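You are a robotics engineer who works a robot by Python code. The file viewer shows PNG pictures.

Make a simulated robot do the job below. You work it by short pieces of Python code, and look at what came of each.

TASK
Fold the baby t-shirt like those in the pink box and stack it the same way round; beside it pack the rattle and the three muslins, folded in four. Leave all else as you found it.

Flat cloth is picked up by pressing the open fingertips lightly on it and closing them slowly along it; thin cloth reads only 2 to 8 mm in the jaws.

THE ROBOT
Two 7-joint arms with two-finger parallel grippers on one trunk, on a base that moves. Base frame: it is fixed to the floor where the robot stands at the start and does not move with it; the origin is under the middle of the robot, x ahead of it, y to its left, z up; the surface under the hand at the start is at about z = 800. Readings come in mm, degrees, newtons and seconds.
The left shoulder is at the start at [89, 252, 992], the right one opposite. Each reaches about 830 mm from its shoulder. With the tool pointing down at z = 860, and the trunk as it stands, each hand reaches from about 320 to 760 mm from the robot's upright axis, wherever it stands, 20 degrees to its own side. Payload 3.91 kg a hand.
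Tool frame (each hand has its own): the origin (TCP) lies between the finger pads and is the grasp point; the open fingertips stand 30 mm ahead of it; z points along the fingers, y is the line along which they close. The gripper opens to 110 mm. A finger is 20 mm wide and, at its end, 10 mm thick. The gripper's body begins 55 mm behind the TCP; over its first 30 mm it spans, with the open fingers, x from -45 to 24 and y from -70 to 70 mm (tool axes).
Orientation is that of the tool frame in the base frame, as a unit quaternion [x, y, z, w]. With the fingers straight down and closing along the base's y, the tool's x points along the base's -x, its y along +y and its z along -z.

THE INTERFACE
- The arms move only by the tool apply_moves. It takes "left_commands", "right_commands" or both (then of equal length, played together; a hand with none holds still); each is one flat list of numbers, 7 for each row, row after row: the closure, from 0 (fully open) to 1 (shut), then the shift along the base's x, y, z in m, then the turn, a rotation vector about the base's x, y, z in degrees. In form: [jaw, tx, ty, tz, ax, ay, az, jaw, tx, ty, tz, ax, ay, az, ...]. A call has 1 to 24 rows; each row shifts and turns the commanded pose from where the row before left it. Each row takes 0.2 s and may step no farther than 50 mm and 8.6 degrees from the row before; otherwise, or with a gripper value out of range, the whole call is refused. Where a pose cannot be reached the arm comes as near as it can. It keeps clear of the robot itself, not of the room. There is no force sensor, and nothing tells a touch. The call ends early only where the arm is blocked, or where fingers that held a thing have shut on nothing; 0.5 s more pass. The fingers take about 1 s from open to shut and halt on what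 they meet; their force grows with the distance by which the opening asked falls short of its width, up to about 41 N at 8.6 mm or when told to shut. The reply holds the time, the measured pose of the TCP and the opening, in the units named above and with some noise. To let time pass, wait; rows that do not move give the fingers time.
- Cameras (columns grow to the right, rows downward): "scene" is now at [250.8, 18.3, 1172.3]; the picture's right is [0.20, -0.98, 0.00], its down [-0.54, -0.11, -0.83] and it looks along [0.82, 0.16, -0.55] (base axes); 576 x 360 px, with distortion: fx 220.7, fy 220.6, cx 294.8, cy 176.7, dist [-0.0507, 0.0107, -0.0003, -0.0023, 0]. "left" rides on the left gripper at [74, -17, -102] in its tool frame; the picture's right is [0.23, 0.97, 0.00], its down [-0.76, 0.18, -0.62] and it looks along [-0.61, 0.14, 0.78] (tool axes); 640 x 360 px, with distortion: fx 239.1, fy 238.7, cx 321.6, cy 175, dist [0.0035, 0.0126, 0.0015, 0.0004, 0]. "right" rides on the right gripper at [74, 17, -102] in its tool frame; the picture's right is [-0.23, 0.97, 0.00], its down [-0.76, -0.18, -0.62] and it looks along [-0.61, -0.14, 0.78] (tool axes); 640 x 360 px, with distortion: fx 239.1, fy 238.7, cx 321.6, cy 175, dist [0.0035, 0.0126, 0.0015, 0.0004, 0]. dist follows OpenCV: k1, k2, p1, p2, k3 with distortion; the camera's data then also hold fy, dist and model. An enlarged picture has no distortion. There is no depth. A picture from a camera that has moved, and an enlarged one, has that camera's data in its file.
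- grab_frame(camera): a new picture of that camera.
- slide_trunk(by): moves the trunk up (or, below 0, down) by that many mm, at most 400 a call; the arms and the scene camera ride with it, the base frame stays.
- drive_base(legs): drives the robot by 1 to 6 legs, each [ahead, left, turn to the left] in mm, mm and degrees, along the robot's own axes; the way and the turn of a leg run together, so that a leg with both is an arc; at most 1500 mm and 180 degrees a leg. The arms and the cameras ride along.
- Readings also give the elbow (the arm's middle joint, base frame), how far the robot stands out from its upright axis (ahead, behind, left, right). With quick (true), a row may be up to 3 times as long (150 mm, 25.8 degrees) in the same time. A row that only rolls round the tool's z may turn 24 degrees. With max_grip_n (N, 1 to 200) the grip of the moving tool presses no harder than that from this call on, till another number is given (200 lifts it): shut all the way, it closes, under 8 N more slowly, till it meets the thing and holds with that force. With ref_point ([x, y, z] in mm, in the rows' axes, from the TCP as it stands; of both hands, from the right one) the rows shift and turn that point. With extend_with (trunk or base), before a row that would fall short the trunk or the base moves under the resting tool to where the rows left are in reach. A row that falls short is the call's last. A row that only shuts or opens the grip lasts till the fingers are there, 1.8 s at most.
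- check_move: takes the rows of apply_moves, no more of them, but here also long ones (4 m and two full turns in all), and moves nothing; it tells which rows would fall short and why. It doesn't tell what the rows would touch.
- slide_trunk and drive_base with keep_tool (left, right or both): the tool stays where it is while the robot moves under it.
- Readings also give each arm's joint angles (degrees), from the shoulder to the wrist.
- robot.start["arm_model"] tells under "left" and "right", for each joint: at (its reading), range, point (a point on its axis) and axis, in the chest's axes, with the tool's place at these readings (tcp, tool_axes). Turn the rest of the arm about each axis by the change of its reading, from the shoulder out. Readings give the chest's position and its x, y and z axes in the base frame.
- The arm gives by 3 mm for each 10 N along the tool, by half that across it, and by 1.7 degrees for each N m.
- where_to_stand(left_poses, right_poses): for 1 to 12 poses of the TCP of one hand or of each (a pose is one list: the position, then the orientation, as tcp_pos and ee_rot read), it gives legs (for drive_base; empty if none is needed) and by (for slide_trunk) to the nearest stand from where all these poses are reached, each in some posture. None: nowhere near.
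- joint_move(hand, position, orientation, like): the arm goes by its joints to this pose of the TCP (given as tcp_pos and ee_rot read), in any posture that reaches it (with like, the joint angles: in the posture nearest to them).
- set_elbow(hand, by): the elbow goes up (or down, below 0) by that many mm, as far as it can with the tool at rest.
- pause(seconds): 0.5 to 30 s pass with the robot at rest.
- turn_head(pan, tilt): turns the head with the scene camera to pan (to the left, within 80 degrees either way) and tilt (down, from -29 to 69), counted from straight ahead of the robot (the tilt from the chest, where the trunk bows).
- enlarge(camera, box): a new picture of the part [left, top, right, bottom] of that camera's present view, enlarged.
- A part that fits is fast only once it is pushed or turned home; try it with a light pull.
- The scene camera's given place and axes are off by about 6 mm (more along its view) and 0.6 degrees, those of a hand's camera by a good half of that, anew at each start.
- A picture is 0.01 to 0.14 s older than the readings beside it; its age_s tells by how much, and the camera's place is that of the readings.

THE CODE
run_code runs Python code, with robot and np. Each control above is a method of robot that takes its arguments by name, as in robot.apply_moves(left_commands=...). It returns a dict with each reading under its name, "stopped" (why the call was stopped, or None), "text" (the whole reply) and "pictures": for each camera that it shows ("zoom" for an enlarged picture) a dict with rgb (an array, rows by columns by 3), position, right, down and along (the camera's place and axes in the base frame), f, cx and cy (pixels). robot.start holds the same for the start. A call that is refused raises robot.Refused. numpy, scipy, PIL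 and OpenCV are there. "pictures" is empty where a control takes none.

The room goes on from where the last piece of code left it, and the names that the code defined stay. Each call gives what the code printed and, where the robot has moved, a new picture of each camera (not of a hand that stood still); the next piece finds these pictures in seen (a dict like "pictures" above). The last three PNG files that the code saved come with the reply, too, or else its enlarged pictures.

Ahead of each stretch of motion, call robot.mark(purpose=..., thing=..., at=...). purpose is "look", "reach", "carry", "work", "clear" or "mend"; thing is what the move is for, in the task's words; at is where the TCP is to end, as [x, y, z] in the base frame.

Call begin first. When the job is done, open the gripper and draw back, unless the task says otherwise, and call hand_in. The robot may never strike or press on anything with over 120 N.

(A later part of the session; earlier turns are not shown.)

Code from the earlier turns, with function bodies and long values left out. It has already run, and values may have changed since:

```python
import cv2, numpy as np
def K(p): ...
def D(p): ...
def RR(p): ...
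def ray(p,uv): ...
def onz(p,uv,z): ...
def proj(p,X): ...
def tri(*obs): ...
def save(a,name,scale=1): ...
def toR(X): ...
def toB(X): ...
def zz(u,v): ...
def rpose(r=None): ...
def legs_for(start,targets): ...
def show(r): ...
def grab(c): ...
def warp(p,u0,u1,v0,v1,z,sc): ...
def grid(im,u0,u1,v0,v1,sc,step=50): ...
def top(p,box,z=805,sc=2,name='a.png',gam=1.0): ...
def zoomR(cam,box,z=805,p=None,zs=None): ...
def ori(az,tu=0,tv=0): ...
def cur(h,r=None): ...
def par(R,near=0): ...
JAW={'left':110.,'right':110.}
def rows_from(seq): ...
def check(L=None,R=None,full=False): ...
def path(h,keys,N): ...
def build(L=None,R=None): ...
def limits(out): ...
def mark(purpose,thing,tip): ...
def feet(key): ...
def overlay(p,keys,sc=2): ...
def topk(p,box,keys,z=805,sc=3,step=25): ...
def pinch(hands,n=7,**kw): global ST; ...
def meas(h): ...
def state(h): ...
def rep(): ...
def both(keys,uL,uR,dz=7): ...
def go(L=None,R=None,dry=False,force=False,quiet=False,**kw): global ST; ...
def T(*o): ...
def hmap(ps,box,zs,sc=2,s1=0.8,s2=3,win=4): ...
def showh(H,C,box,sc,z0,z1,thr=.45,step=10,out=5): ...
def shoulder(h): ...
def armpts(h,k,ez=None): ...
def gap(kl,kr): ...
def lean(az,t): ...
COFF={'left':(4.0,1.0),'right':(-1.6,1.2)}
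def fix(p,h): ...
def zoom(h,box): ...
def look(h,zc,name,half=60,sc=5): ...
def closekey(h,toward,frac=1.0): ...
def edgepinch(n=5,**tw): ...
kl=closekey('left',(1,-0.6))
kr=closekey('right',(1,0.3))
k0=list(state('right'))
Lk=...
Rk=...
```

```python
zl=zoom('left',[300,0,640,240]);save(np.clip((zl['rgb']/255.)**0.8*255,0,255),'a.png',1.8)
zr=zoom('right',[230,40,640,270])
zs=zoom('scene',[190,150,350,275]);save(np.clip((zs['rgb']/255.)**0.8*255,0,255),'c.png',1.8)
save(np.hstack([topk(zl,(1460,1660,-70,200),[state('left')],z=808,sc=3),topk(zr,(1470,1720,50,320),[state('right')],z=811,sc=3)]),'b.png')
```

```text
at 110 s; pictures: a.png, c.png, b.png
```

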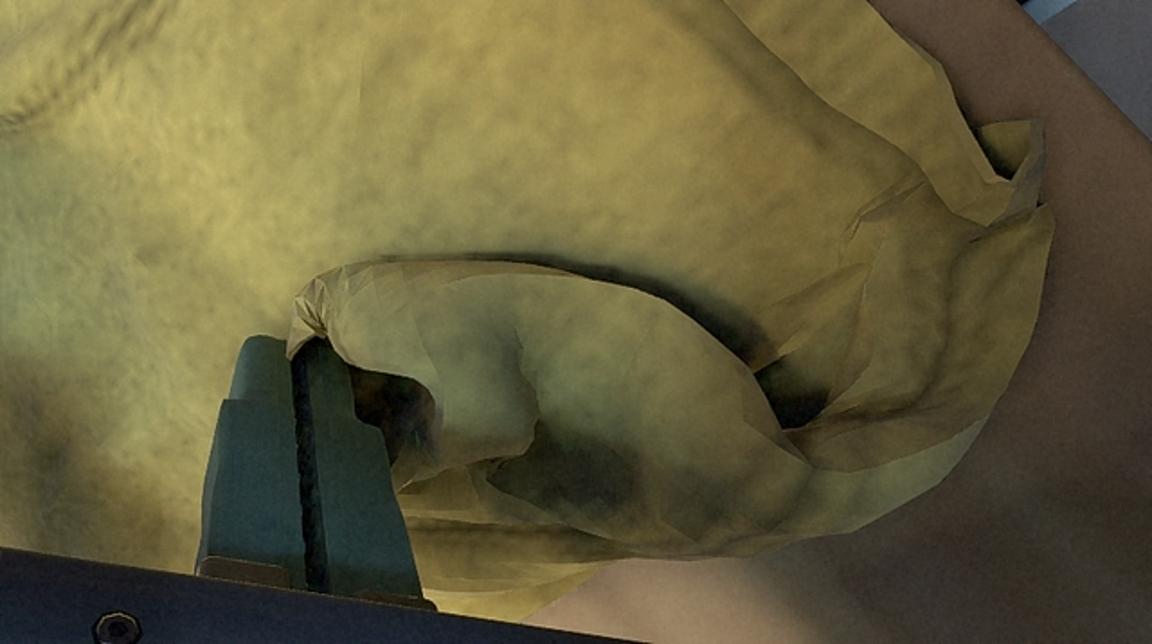

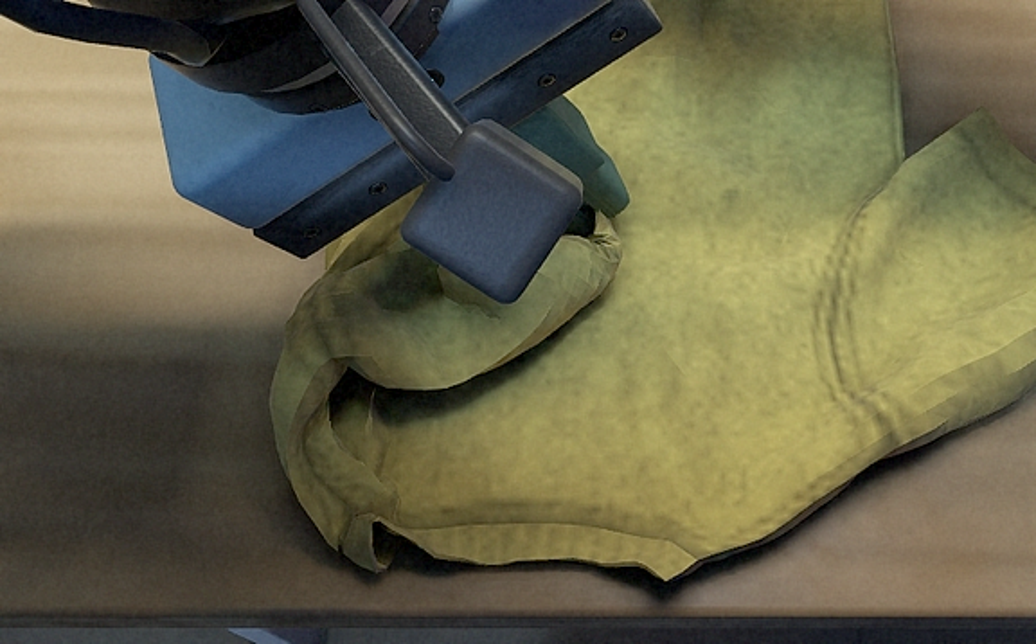

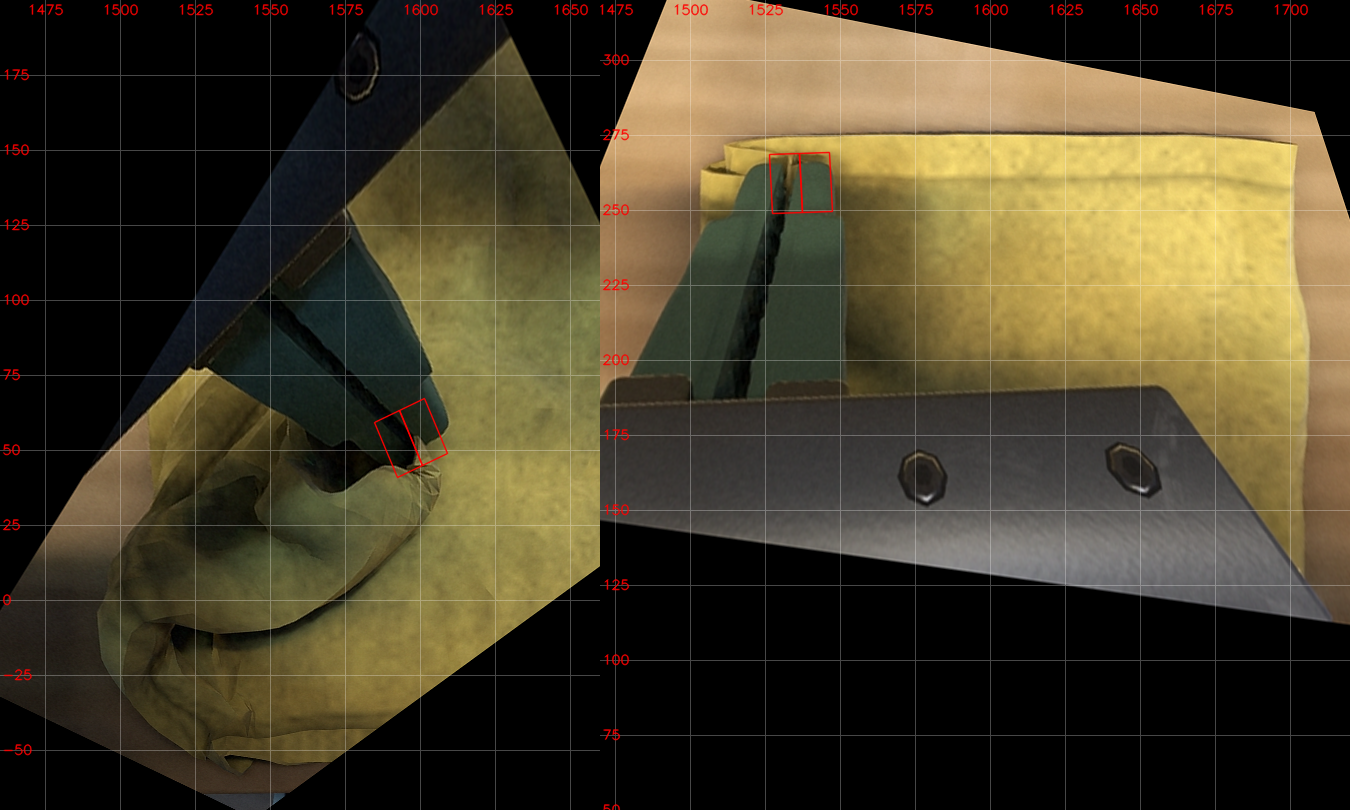

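```python
mark('clear','baby t-shirt',[1630,54,860])
go(L=[(2,[1606,52,815,-66,20,5,0]),(5,[1614,54,816,-66,18,5,20]),(7,[1632,58,822,-66,18,5,24]),(10,[1635,66,870,-66,20,5,26])],
   R=[(2,[1537,260,817,*lean(92,12),0]),(5,[1545,260,817,*lean(92,12),18]),(7,[1566,260,819,*lean(92,12),22]),(10,[1590,258,870,*lean(92,12),26])],quiet=True)
print(gap([1500,130,900,-40,15,10,26],[1740,200,900,60,-10,12,26]))
mark('reach','baby t-shirt',[1790,80,880])
go(L=[(5,[1560,90,915,-45,22,10,26]),(14,[1480,230,920,10,15,15,26])],
   R=[(6,[1720,215,905,60,-8,12,26]),(14,[1790,90,890,10,-10,12,26])])
zs=zoom('scene',[160,90,400,275])
top(zs,(1400,1820,-70,320),z=806,sc=2.6,name='a.png')
```

```text
(153, 'cam', 'body')
rows 14 t 115.4 stopped None base [1612.04 -350.75   90.2 ] [-251.0, 263.0]
   left [1479.6  230.8  919.9   10.3   15.1   15.1] err [-0.4  0.8 -0.1] w 24.2 j [134.  38. -78.  99. -87.  85. -18.]
   right [1789.9   90.1  891.     9.7  -10.    11.8] err [-0.1  0.1  1. ] w 25.1 j [139.  55. -82. 130. -82.  87. 157.]
at 115 s; pictures: scene, right, left, a.png
```

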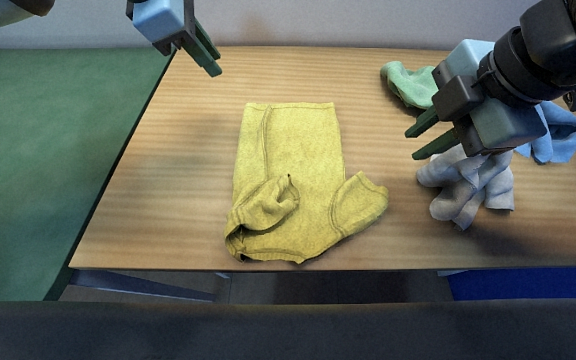

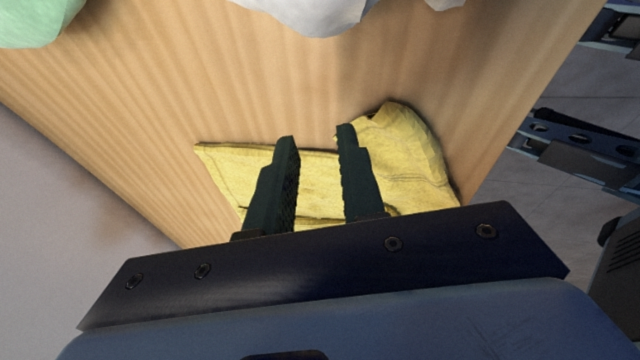

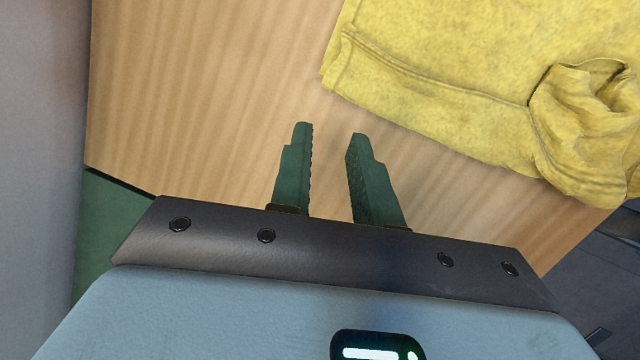

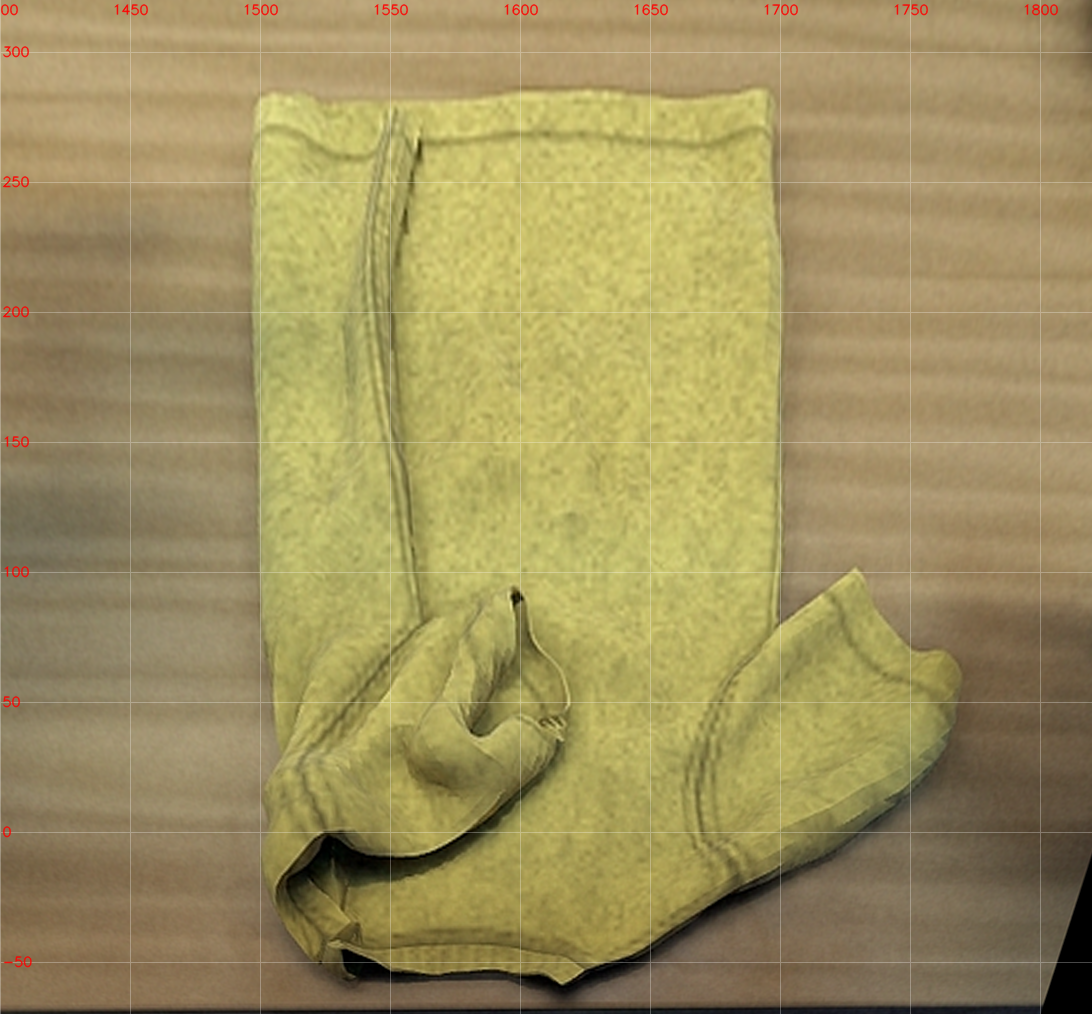

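```python
Lk=[[1692,256,803,*lean(76,16),26],[1672,256,826,*lean(78,14),0],[1650,256,832,*lean(82,12),0],[1630,256,812,*lean(86,10),0]]
Rk=[[1746,64,808,*lean(132,15),32],[1700,56,860,118,-14,10,0],[1650,54,875,100,-20,6,0],[1565,52,835,80,-25,4,0]]
for a,b in zip(Lk,Rk): print(gap(a,b))
r=check(Lk,Rk)
mark('reach','baby t-shirt',[1746,64,832])
go(L=[(11,[1660,256,862,*lean(66,16),26]),(16,[1692,256,826,*lean(76,16),26])],
   R=[(11,[1760,72,866,100,-10,12,32]),(16,[1746,64,834,*lean(132,15),32])])
zl=look('left',804,'a.png');zr=look('right',815,'b.png')
```

```text
(29, 'fore', 'cam')
(24, 'fore', 'cam')
(24, 'fore', 'cam')
(37, 'wrist', 'cam')
every row is in reach
rows 18 t 119.2 stopped None base [1612.04 -350.75   90.2 ] [-251.0, 263.0]
   left [1692.1  256.7  826.5   76.     3.7   15.6] err [0.1 0.7 0.5] w 24.2 j [131.  -2. -89.  69. -99.  84.  57.]
   right [1746.8   64.6  834.2  131.8  -10.    11. ] err [0.8 0.6 0.2] w 32.1 j [130.  48. -82. 136. -92.  85.  47.]
at 119 s; pictures: scene, right, left, a.png, b.png
```

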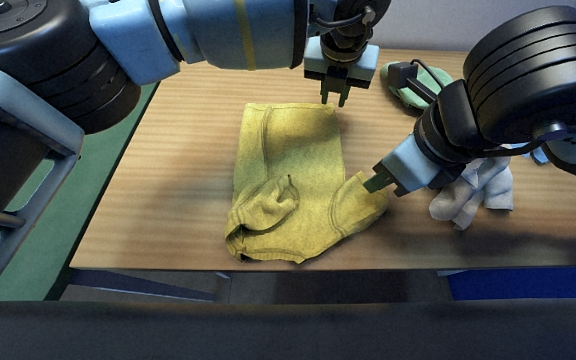

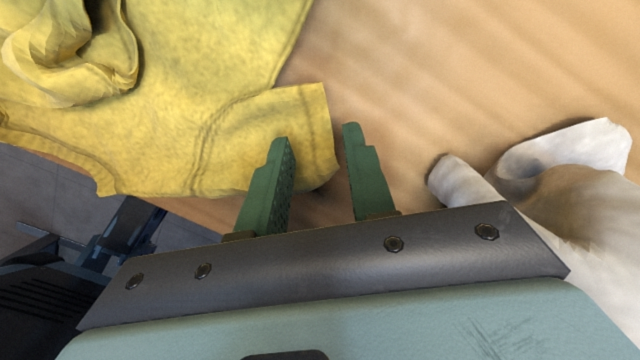

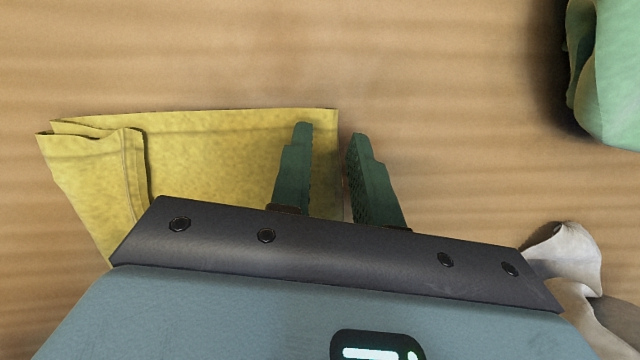

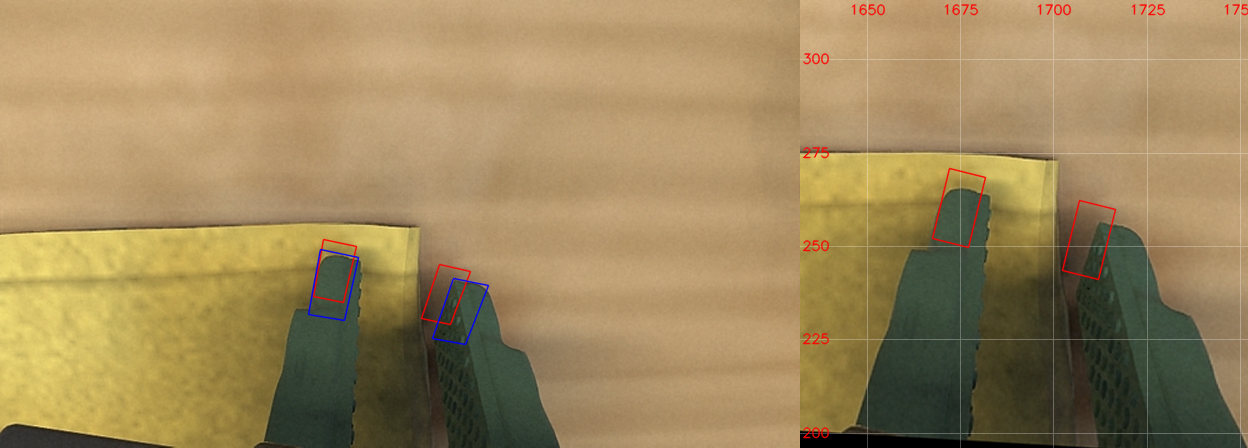

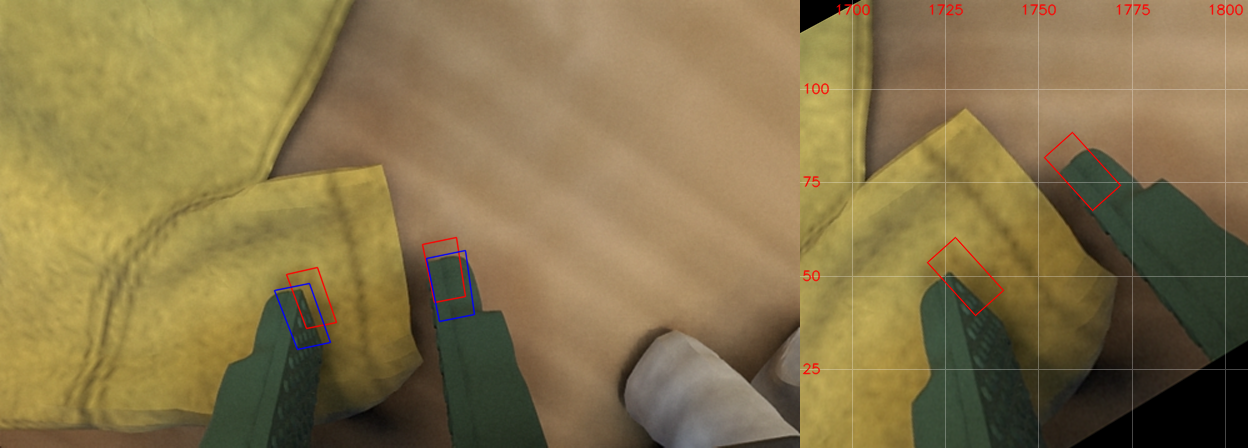

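```python
JAW['left']=25.
mark('reach','baby t-shirt',[1743,61,807])
go(L=[(4,[1692,260,801,*lean(76,16),25])],R=[(4,[1743,61,807,*lean(132,15),32])])
edgepinch(n=5,left=(-1,0),right=(-1,-1))
zl=look('left',804,'a.png');zr=look('right',812,'b.png')
```

```text
rows 4 t 120.4 stopped None base [1612.04 -350.75   90.2 ] [-251.0, 263.0]
   left [1691.8  260.7  802.4   76.     3.8   15.7] err [-0.2  0.7  1.4] w 24.2 j [ 129.   -2.  -90.   68. -101.   82.   57.]
   right [1742.9   62.1  808.3  131.6  -10.    11. ] err [-0.1  1.1  1.3] w 32.1 j [127.  47. -85. 137. -96.  84.  48.]
rows 7 t 122.1 stopped None base [1612.04 -350.75   90.2 ] [-251.0, 263.0]
   left [1681.2  263.4  802.5   76.     3.7   15.7] err [0.4 0.6 1.5] w 2.2 j [ 129.   -0.  -90.   70. -101.   82.   57.]
   right [1731.5   51.6  808.2  131.5  -10.    11.4] err [-0.3  0.6  1.2] w 2.2 j [128.  45. -86. 138. -97.  84.  52.]
at 122 s; pictures: scene, right, left, a.png, b.png
```

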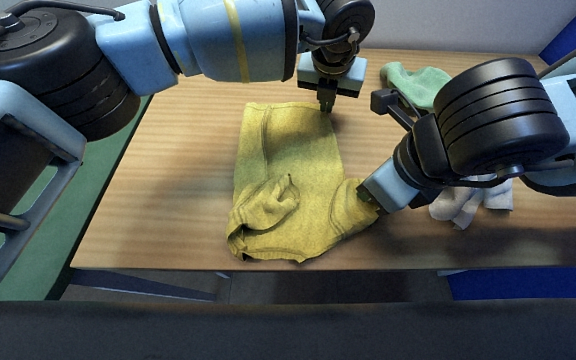

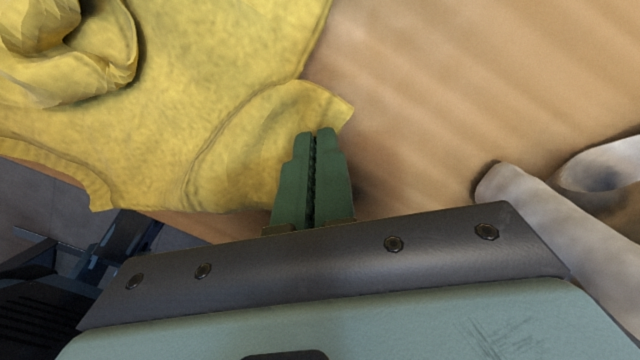

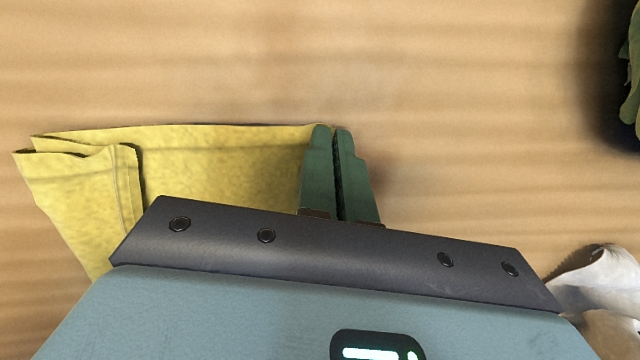

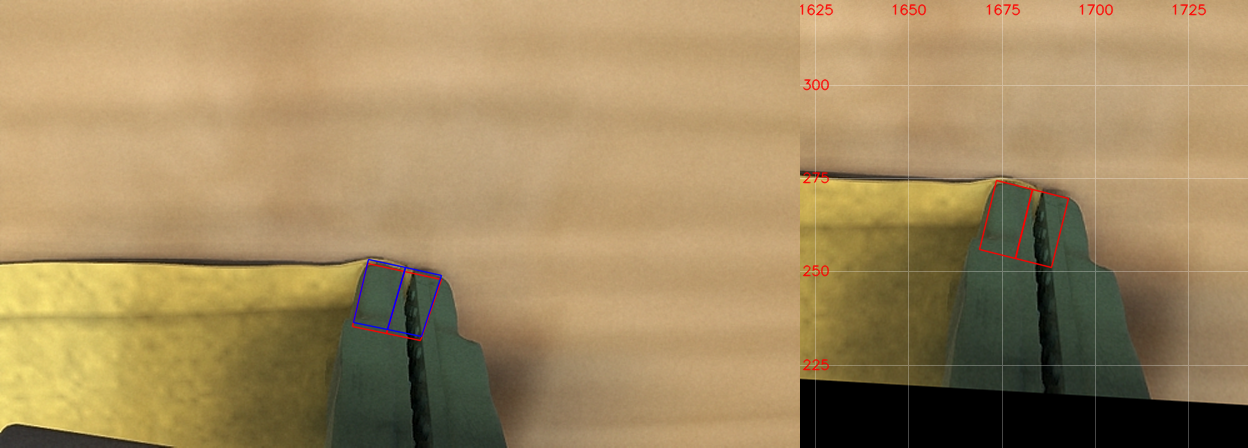

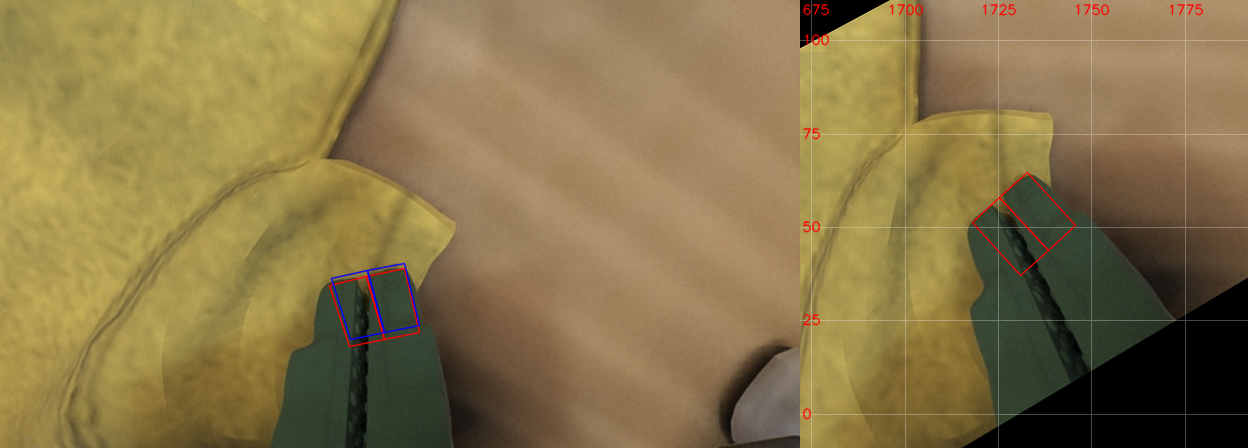

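```python
Lk=[(4,[1671,263,822,*lean(78,15),0]),(8,[1650,263,831,*lean(82,13),0]),(12,[1631,263,824,*lean(86,11),0]),(16,[1618,263,810,*lean(88,10),0])]
Rk=[(4,[1705,50,855,118,-14,13,0]),(8,[1651,48,880,100,-20,12,0]),(12,[1595,48,862,82,-24,10,0]),(16,[1558,48,832,68,-24,8,0])]
for a,b in zip(Lk,Rk): print(gap(a[1],b[1]))
mark('work','baby t-shirt',[1558,48,832])
go(L=Lk,R=Rk)
zl=zoom('left',[60,40,420,260]);zr=zoom('right',[200,0,560,240]);save(zr['rgb'],'a.png',1.6)
zs=zoom('scene',[190,90,400,275]);save(np.clip((zs['rgb']/255.)**0.8*255,0,255),'c.png',1.8)
```

```text
(42, 'fore', 'cam')
(43, 'fore', 'cam')
(52, 'fore', 'cam')
(66, 'fore', 'cam')
rows 16 t 125.7 stopped None base [1612.04 -350.75   90.2 ] [-251.0, 263.0]
   left [1617.8  263.4  810.6   88.1    0.2   10.1] err [-0.2  0.4  0.6] w 2.0 j [130.   6. -90.  72. -95.  87.  64.]
   right [1557.6   48.7  832.8   67.5  -23.9    8.1] err [-0.4  0.7  0.8] w 2.2 j [ 126.   20.  -82.  124. -100.   76.  127.]
at 128 s; pictures: scene, right, left, a.png, c.png
```

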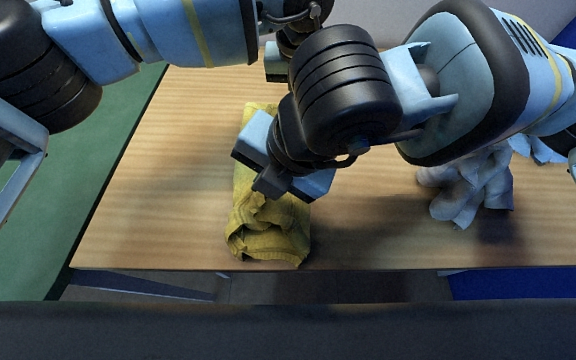

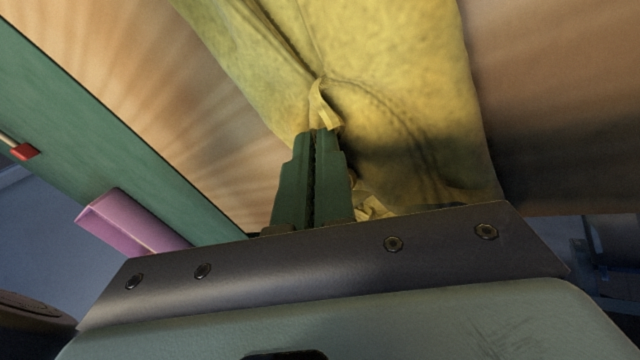

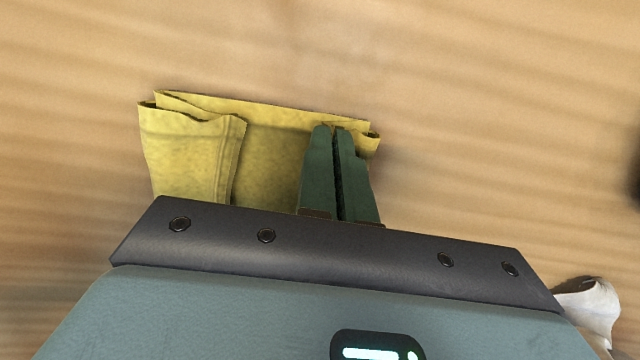

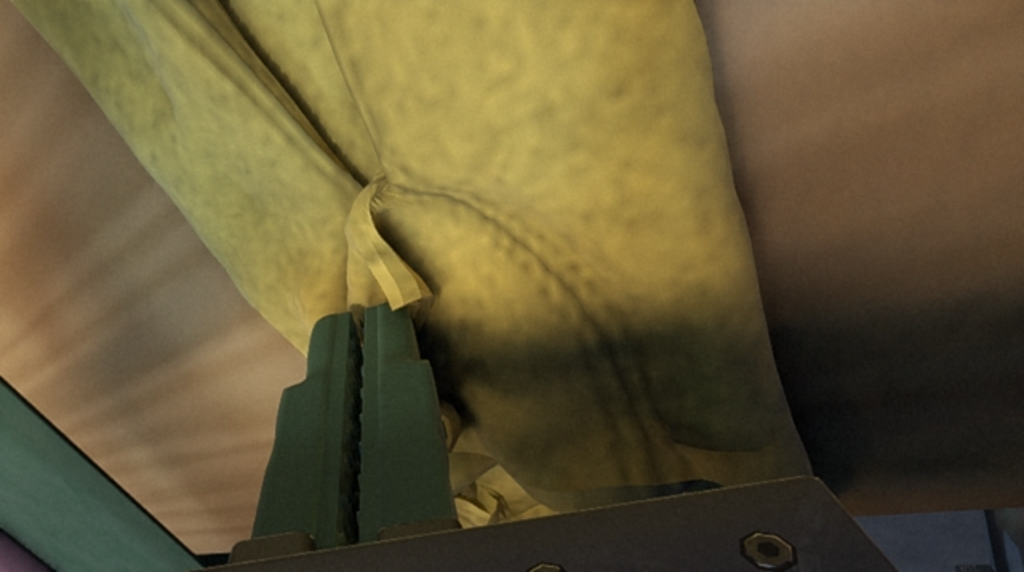

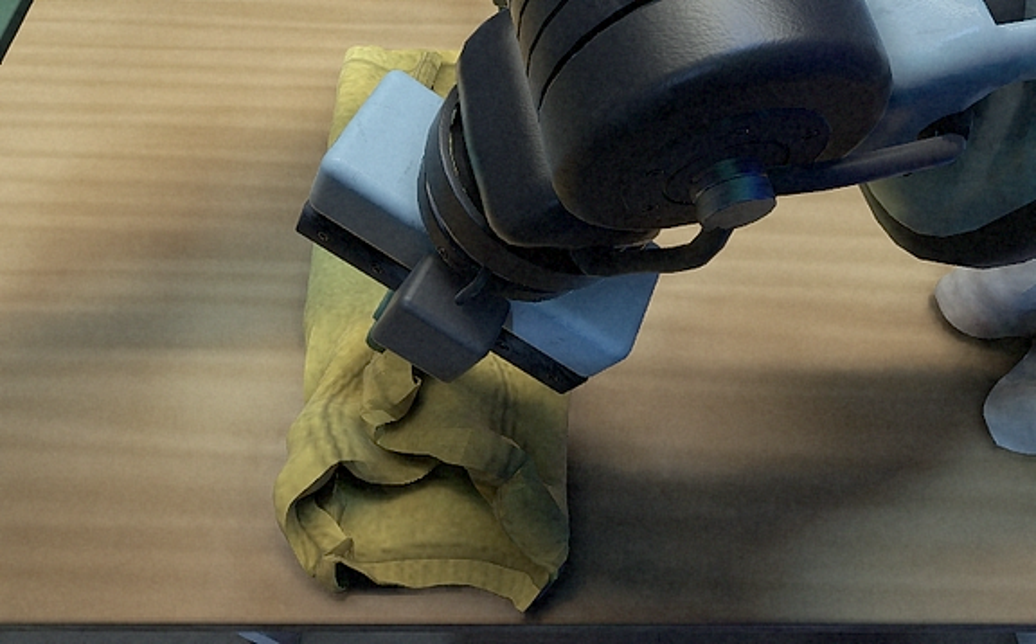

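```python
save(np.hstack([top(zs,(1470,1690,-70,310),z=808,sc=2.6,name=None),topk(zl,(1470,1690,-70,310),[state('left')],z=806,sc=2.6),topk(zr,(1470,1690,-70,310),[state('right')],z=815,sc=2.6)]),'a.png')
```

```text
at 128 s; pictures: a.png
```

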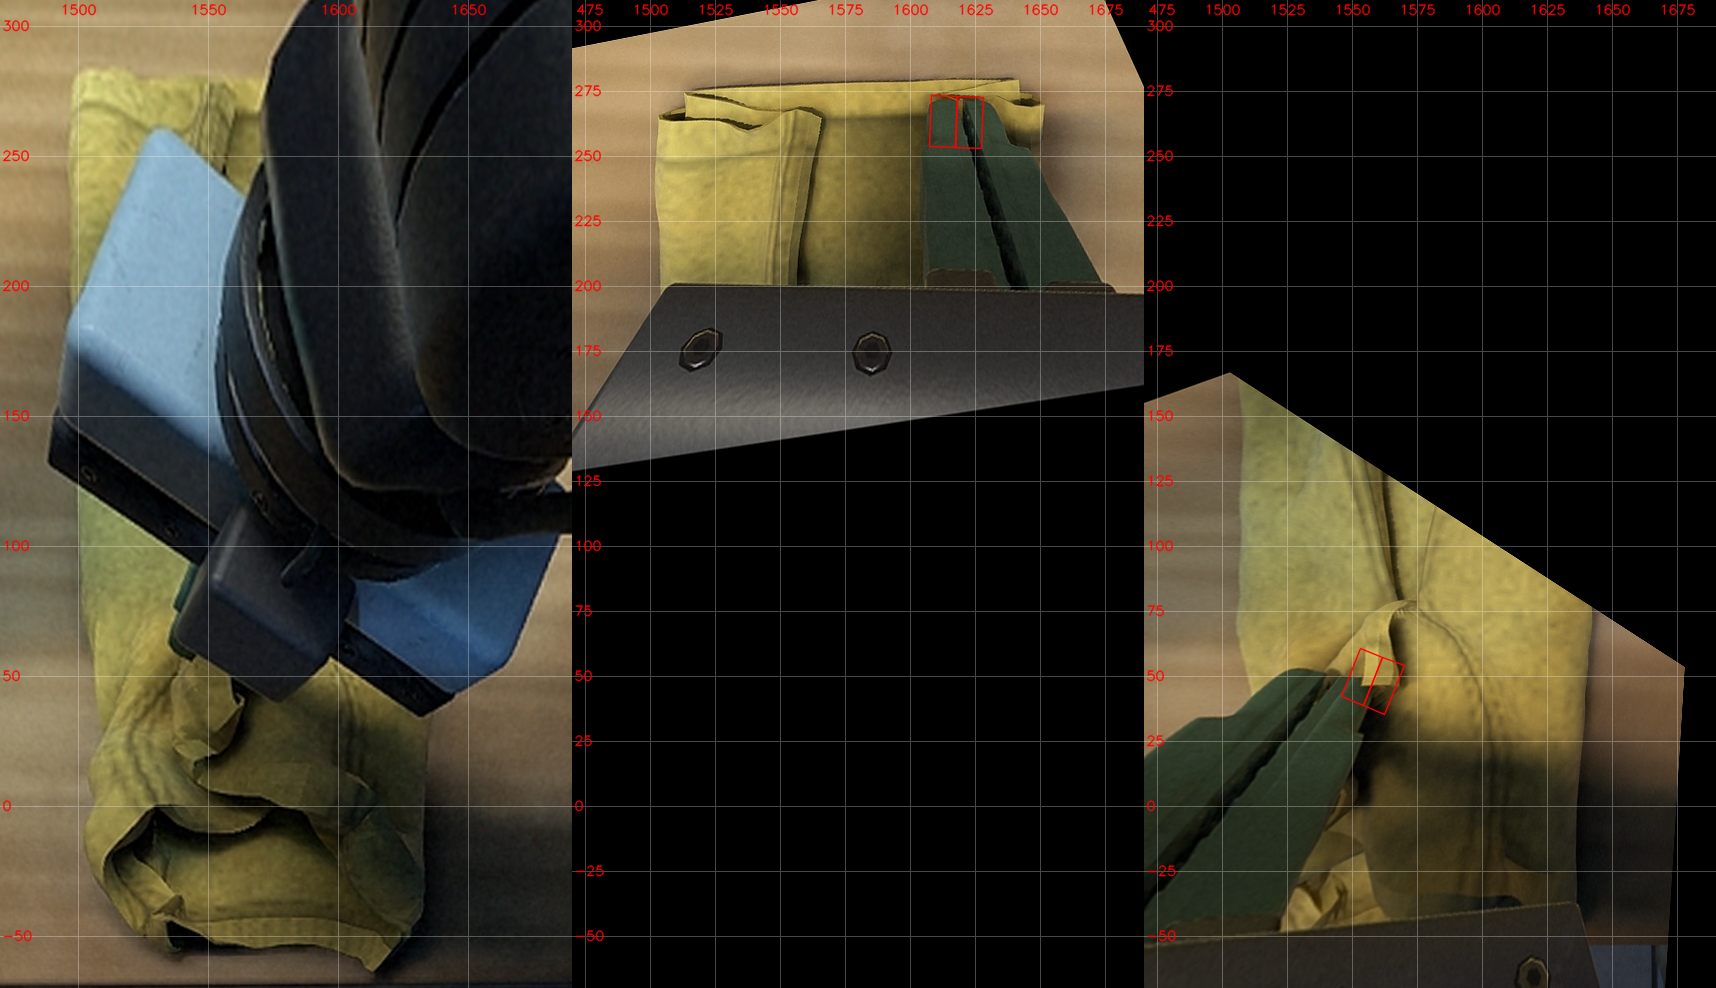

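```python
mark('work','baby t-shirt',[1580,48,830])
go(R=[(5,[1630,48,882,88,-22,10,0]),(9,[1606,48,852,78,-23,9,0]),(12,[1581,48,830,70,-22,8,0])])
zr=zoom('right',[200,0,560,240]);zs=zoom('scene',[190,90,400,275])
save(np.hstack([top(zs,(1470,1690,-70,200),z=808,sc=2.6,name=None),topk(zr,(1470,1690,-70,200),[state('right')],z=815,sc=2.6)]),'a.png')
```

```text
rows 12 t 131.8 stopped None base [1612.04 -350.75   90.2 ] [-251.0, 263.0]
   left [1617.9  263.3  811.    88.     0.3   10.2] err [-0.1  0.3  1. ] w 2.0 j [130.   6. -90.  72. -95.  87.  64.]
   right [1580.9   48.5  831.2   69.6  -22.     7.9] err [-0.1  0.5  1.2] w 2.2 j [127.  24. -83. 126. -98.  76. 124.]
at 133 s; pictures: scene, right, a.png
```

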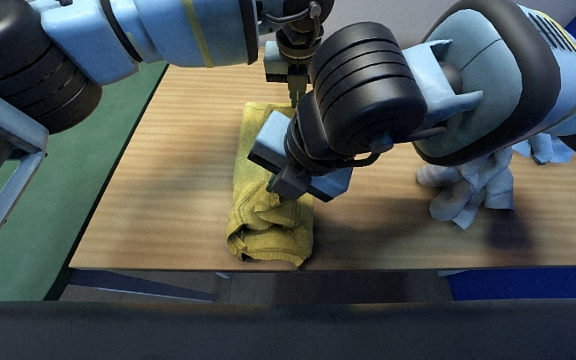

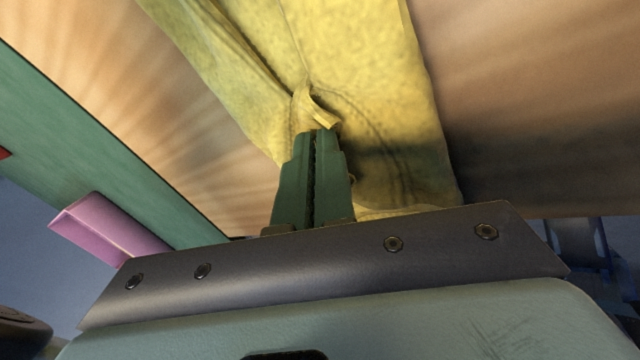

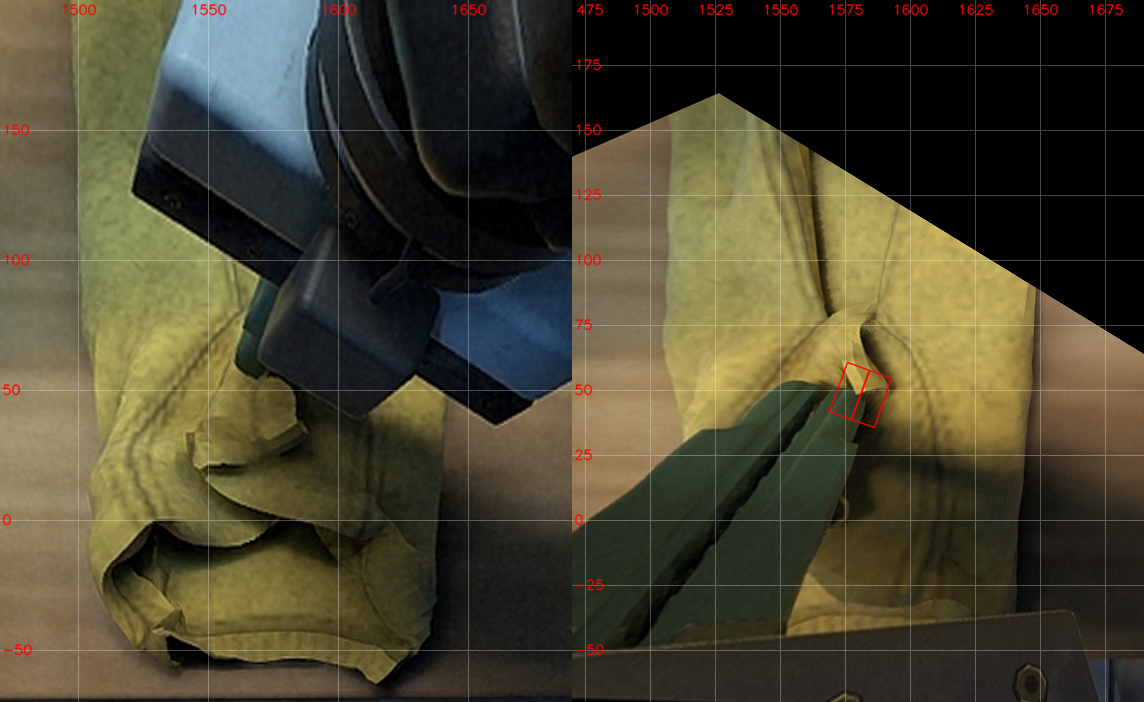

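```python
mark('clear','baby t-shirt',[1560,50,870])
go(L=[(3,[1610,263,810,*lean(88,10),18]),(5,[1590,263,812,*lean(88,10),22]),(8,[1565,262,860,*lean(80,10),28])],
   R=[(3,[1572,48,829,70,-20,8,18]),(5,[1552,52,832,70,-20,8,22]),(8,[1560,58,880,78,-22,8,28])],quiet=True)
Lk=[(6,[1500,262,875,40,16,6,32]),(12,[1515,264,860,8,28,2,32]),(16,[1535,266,832,0,32,0,32])]
Rk=[(6,[1650,120,905,120,-25,6,32]),(12,[1650,240,870,168,-30,2,32]),(16,[1619,266,838,180,-32,0,32])]
sl=path('left',Lk,16);sr=path('right',Rk,16);print([gap(a,b)[0] for a,b in zip(sl,sr)])
r=check([k for n,k in Lk]+[[1535,255,805,0,32,0,0],[1535,120,930,0,32,0,0],[1535,-18,830,0,32,-8,0]],[k for n,k in Rk]+[[1619,255,812,180,-32,0,0],[1619,120,937,180,-32,0,0],[1619,-18,837,180,-32,-8,0]])
```

```text
[61, 67, 82, 103, 123, 139, 145, 143, 124, 107, 93, 85, 80, 73, 59, 46, 37]
every row is in reach
at 135 s; pictures: scene, right, left
```

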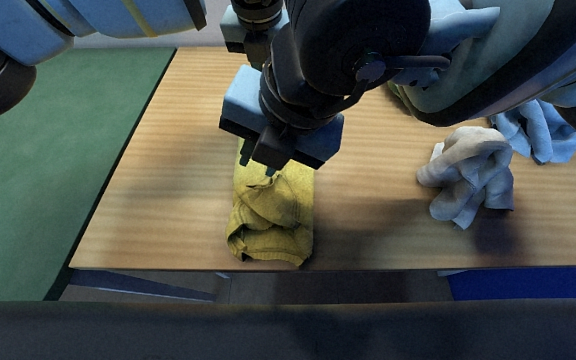

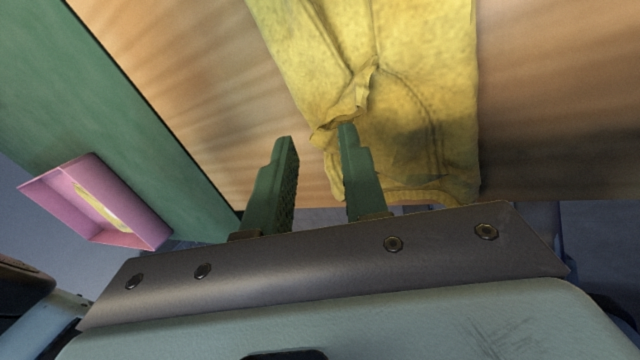

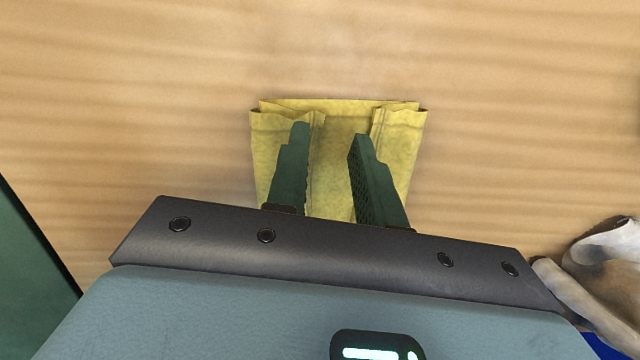

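```python
mark('reach','baby t-shirt',[1535,266,832])
go(L=Lk,R=Rk)
zl=look('left',806,'a.png');zr=look('right',813,'b.png')
zs=zoom('scene',[190,90,370,275]);top(zs,(1450,1700,-70,310),z=810,sc=2.6,name='c.png')
```

```text
rows 18 t 139.1 stopped None base [1612.04 -350.75   90.2 ] [-251.0, 263.0]
   left [1535.6  266.9  832.8    0.1   32.    -0. ] err [0.6 0.9 0.8] w 33.0 j [118.  29. -72.  78. -78.  79. -43.]
   right [1618.4  266.1  839.1  179.5  -31.8    0.2] err [-0.6  0.1  1.1] w 33.0 j [118.  21. -70.  76. -83.  78. -37.]
at 139 s; pictures: scene, right, left, a.png, b.png, c.png
```

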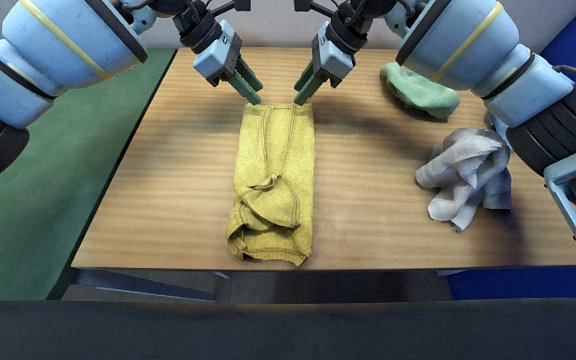

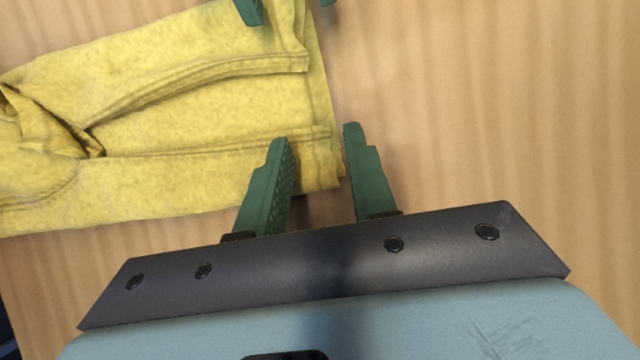

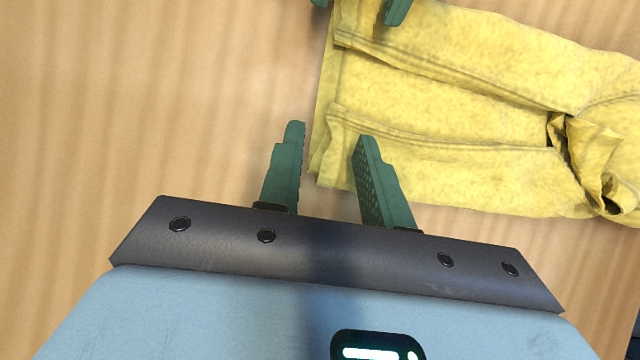

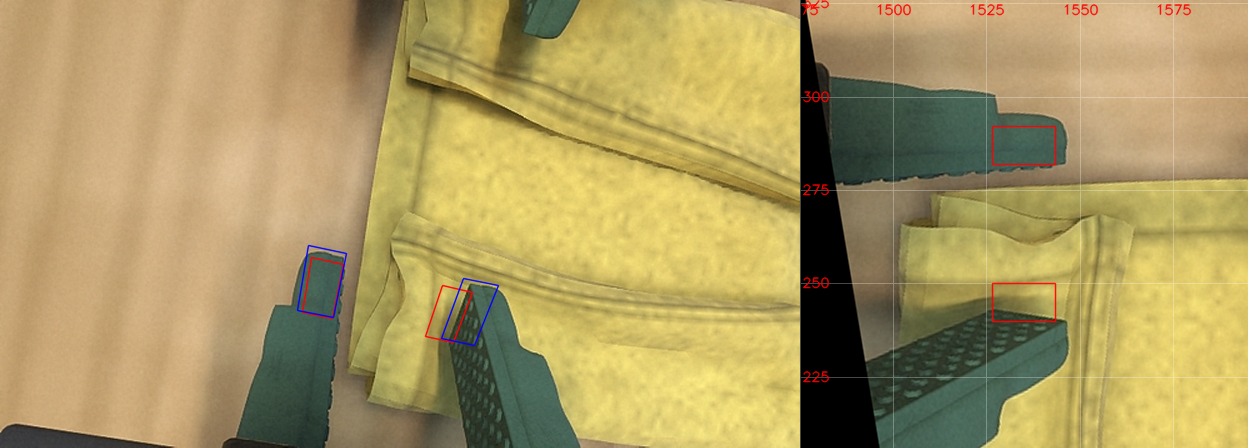

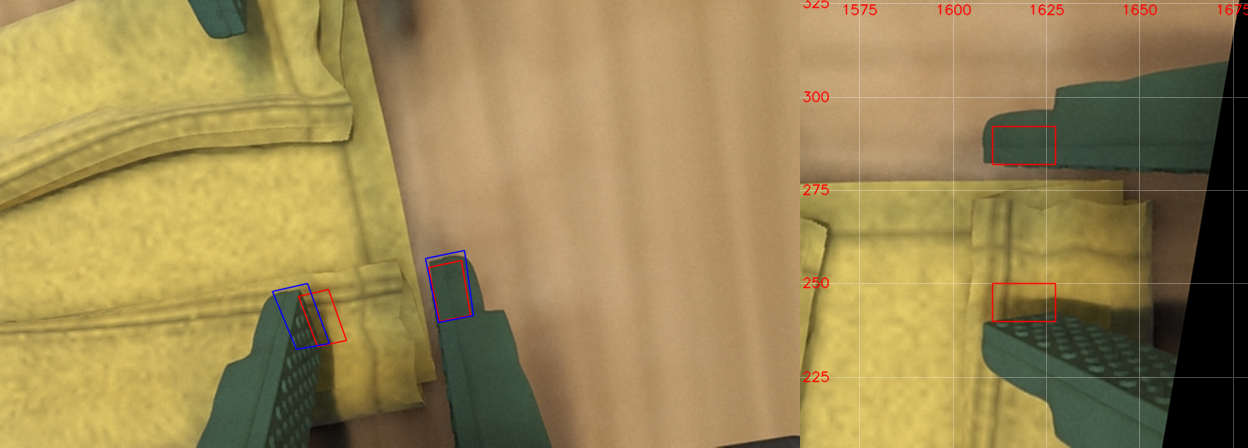

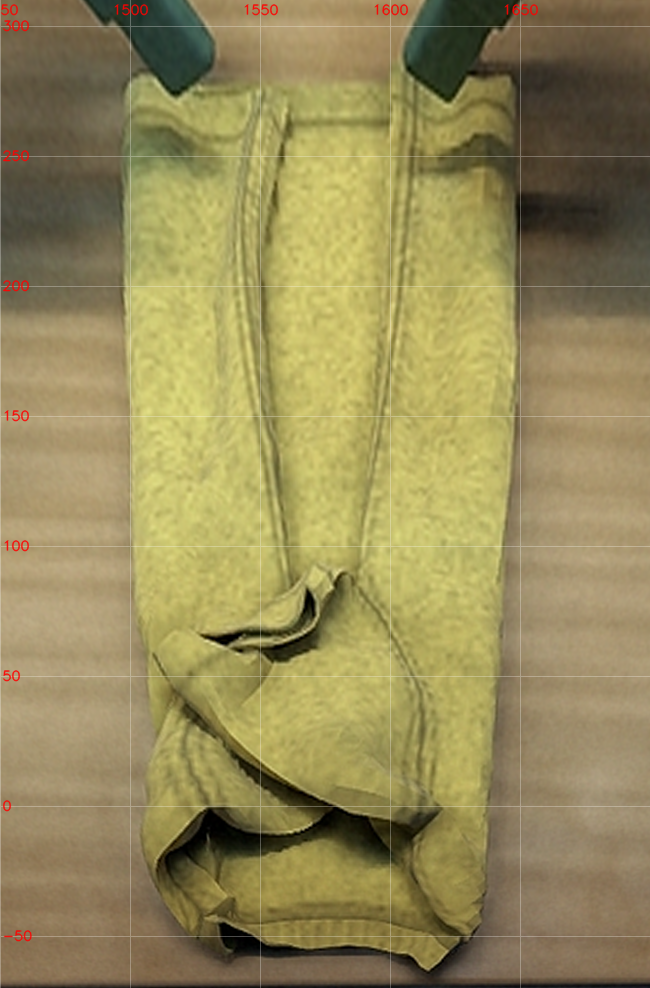

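```python
mark('reach','baby t-shirt',[1535,260,803])
go(L=[(4,[1536,260,802.5,0,32,0,33])],R=[(4,[1622,262,808.5,180,-32,0,33])])
edgepinch(n=5,left=(0,-1),right=(0,-1))
zl=look('left',806,'a.png');zr=look('right',813,'b.png')
```

```text
rows 4 t 140.3 stopped None base [1612.04 -350.75   90.2 ] [-251.0, 263.0]
   left [1536.8  260.9  805.9    0.1   32.2    0.1] err [0.8 0.9 3.4] w 33.0 j [115.  30. -73.  80. -80.  76. -43.]
   right [1621.4  262.3  812.3  179.5  -32.     0.3] err [-0.6  0.3  3.8] w 33.0 j [115.  22. -71.  78. -85.  76. -37.]
rows 7 t 141.8 stopped None base [1612.04 -350.75   90.2 ] [-251.0, 263.0]
   left [1536.1  245.6  805.9    0.2   32.4    0.6] err [0.1 1.1 3.4] w 5.3 j [114.  32. -72.  86. -81.  75. -40.]
   right [1621.1  247.2  812.3  179.4  -32.4    0.2] err [-0.9  0.7  3.8] w 4.4 j [114.  24. -71.  82. -85.  75. -34.]
at 142 s; pictures: scene, right, left, a.png, b.png
```

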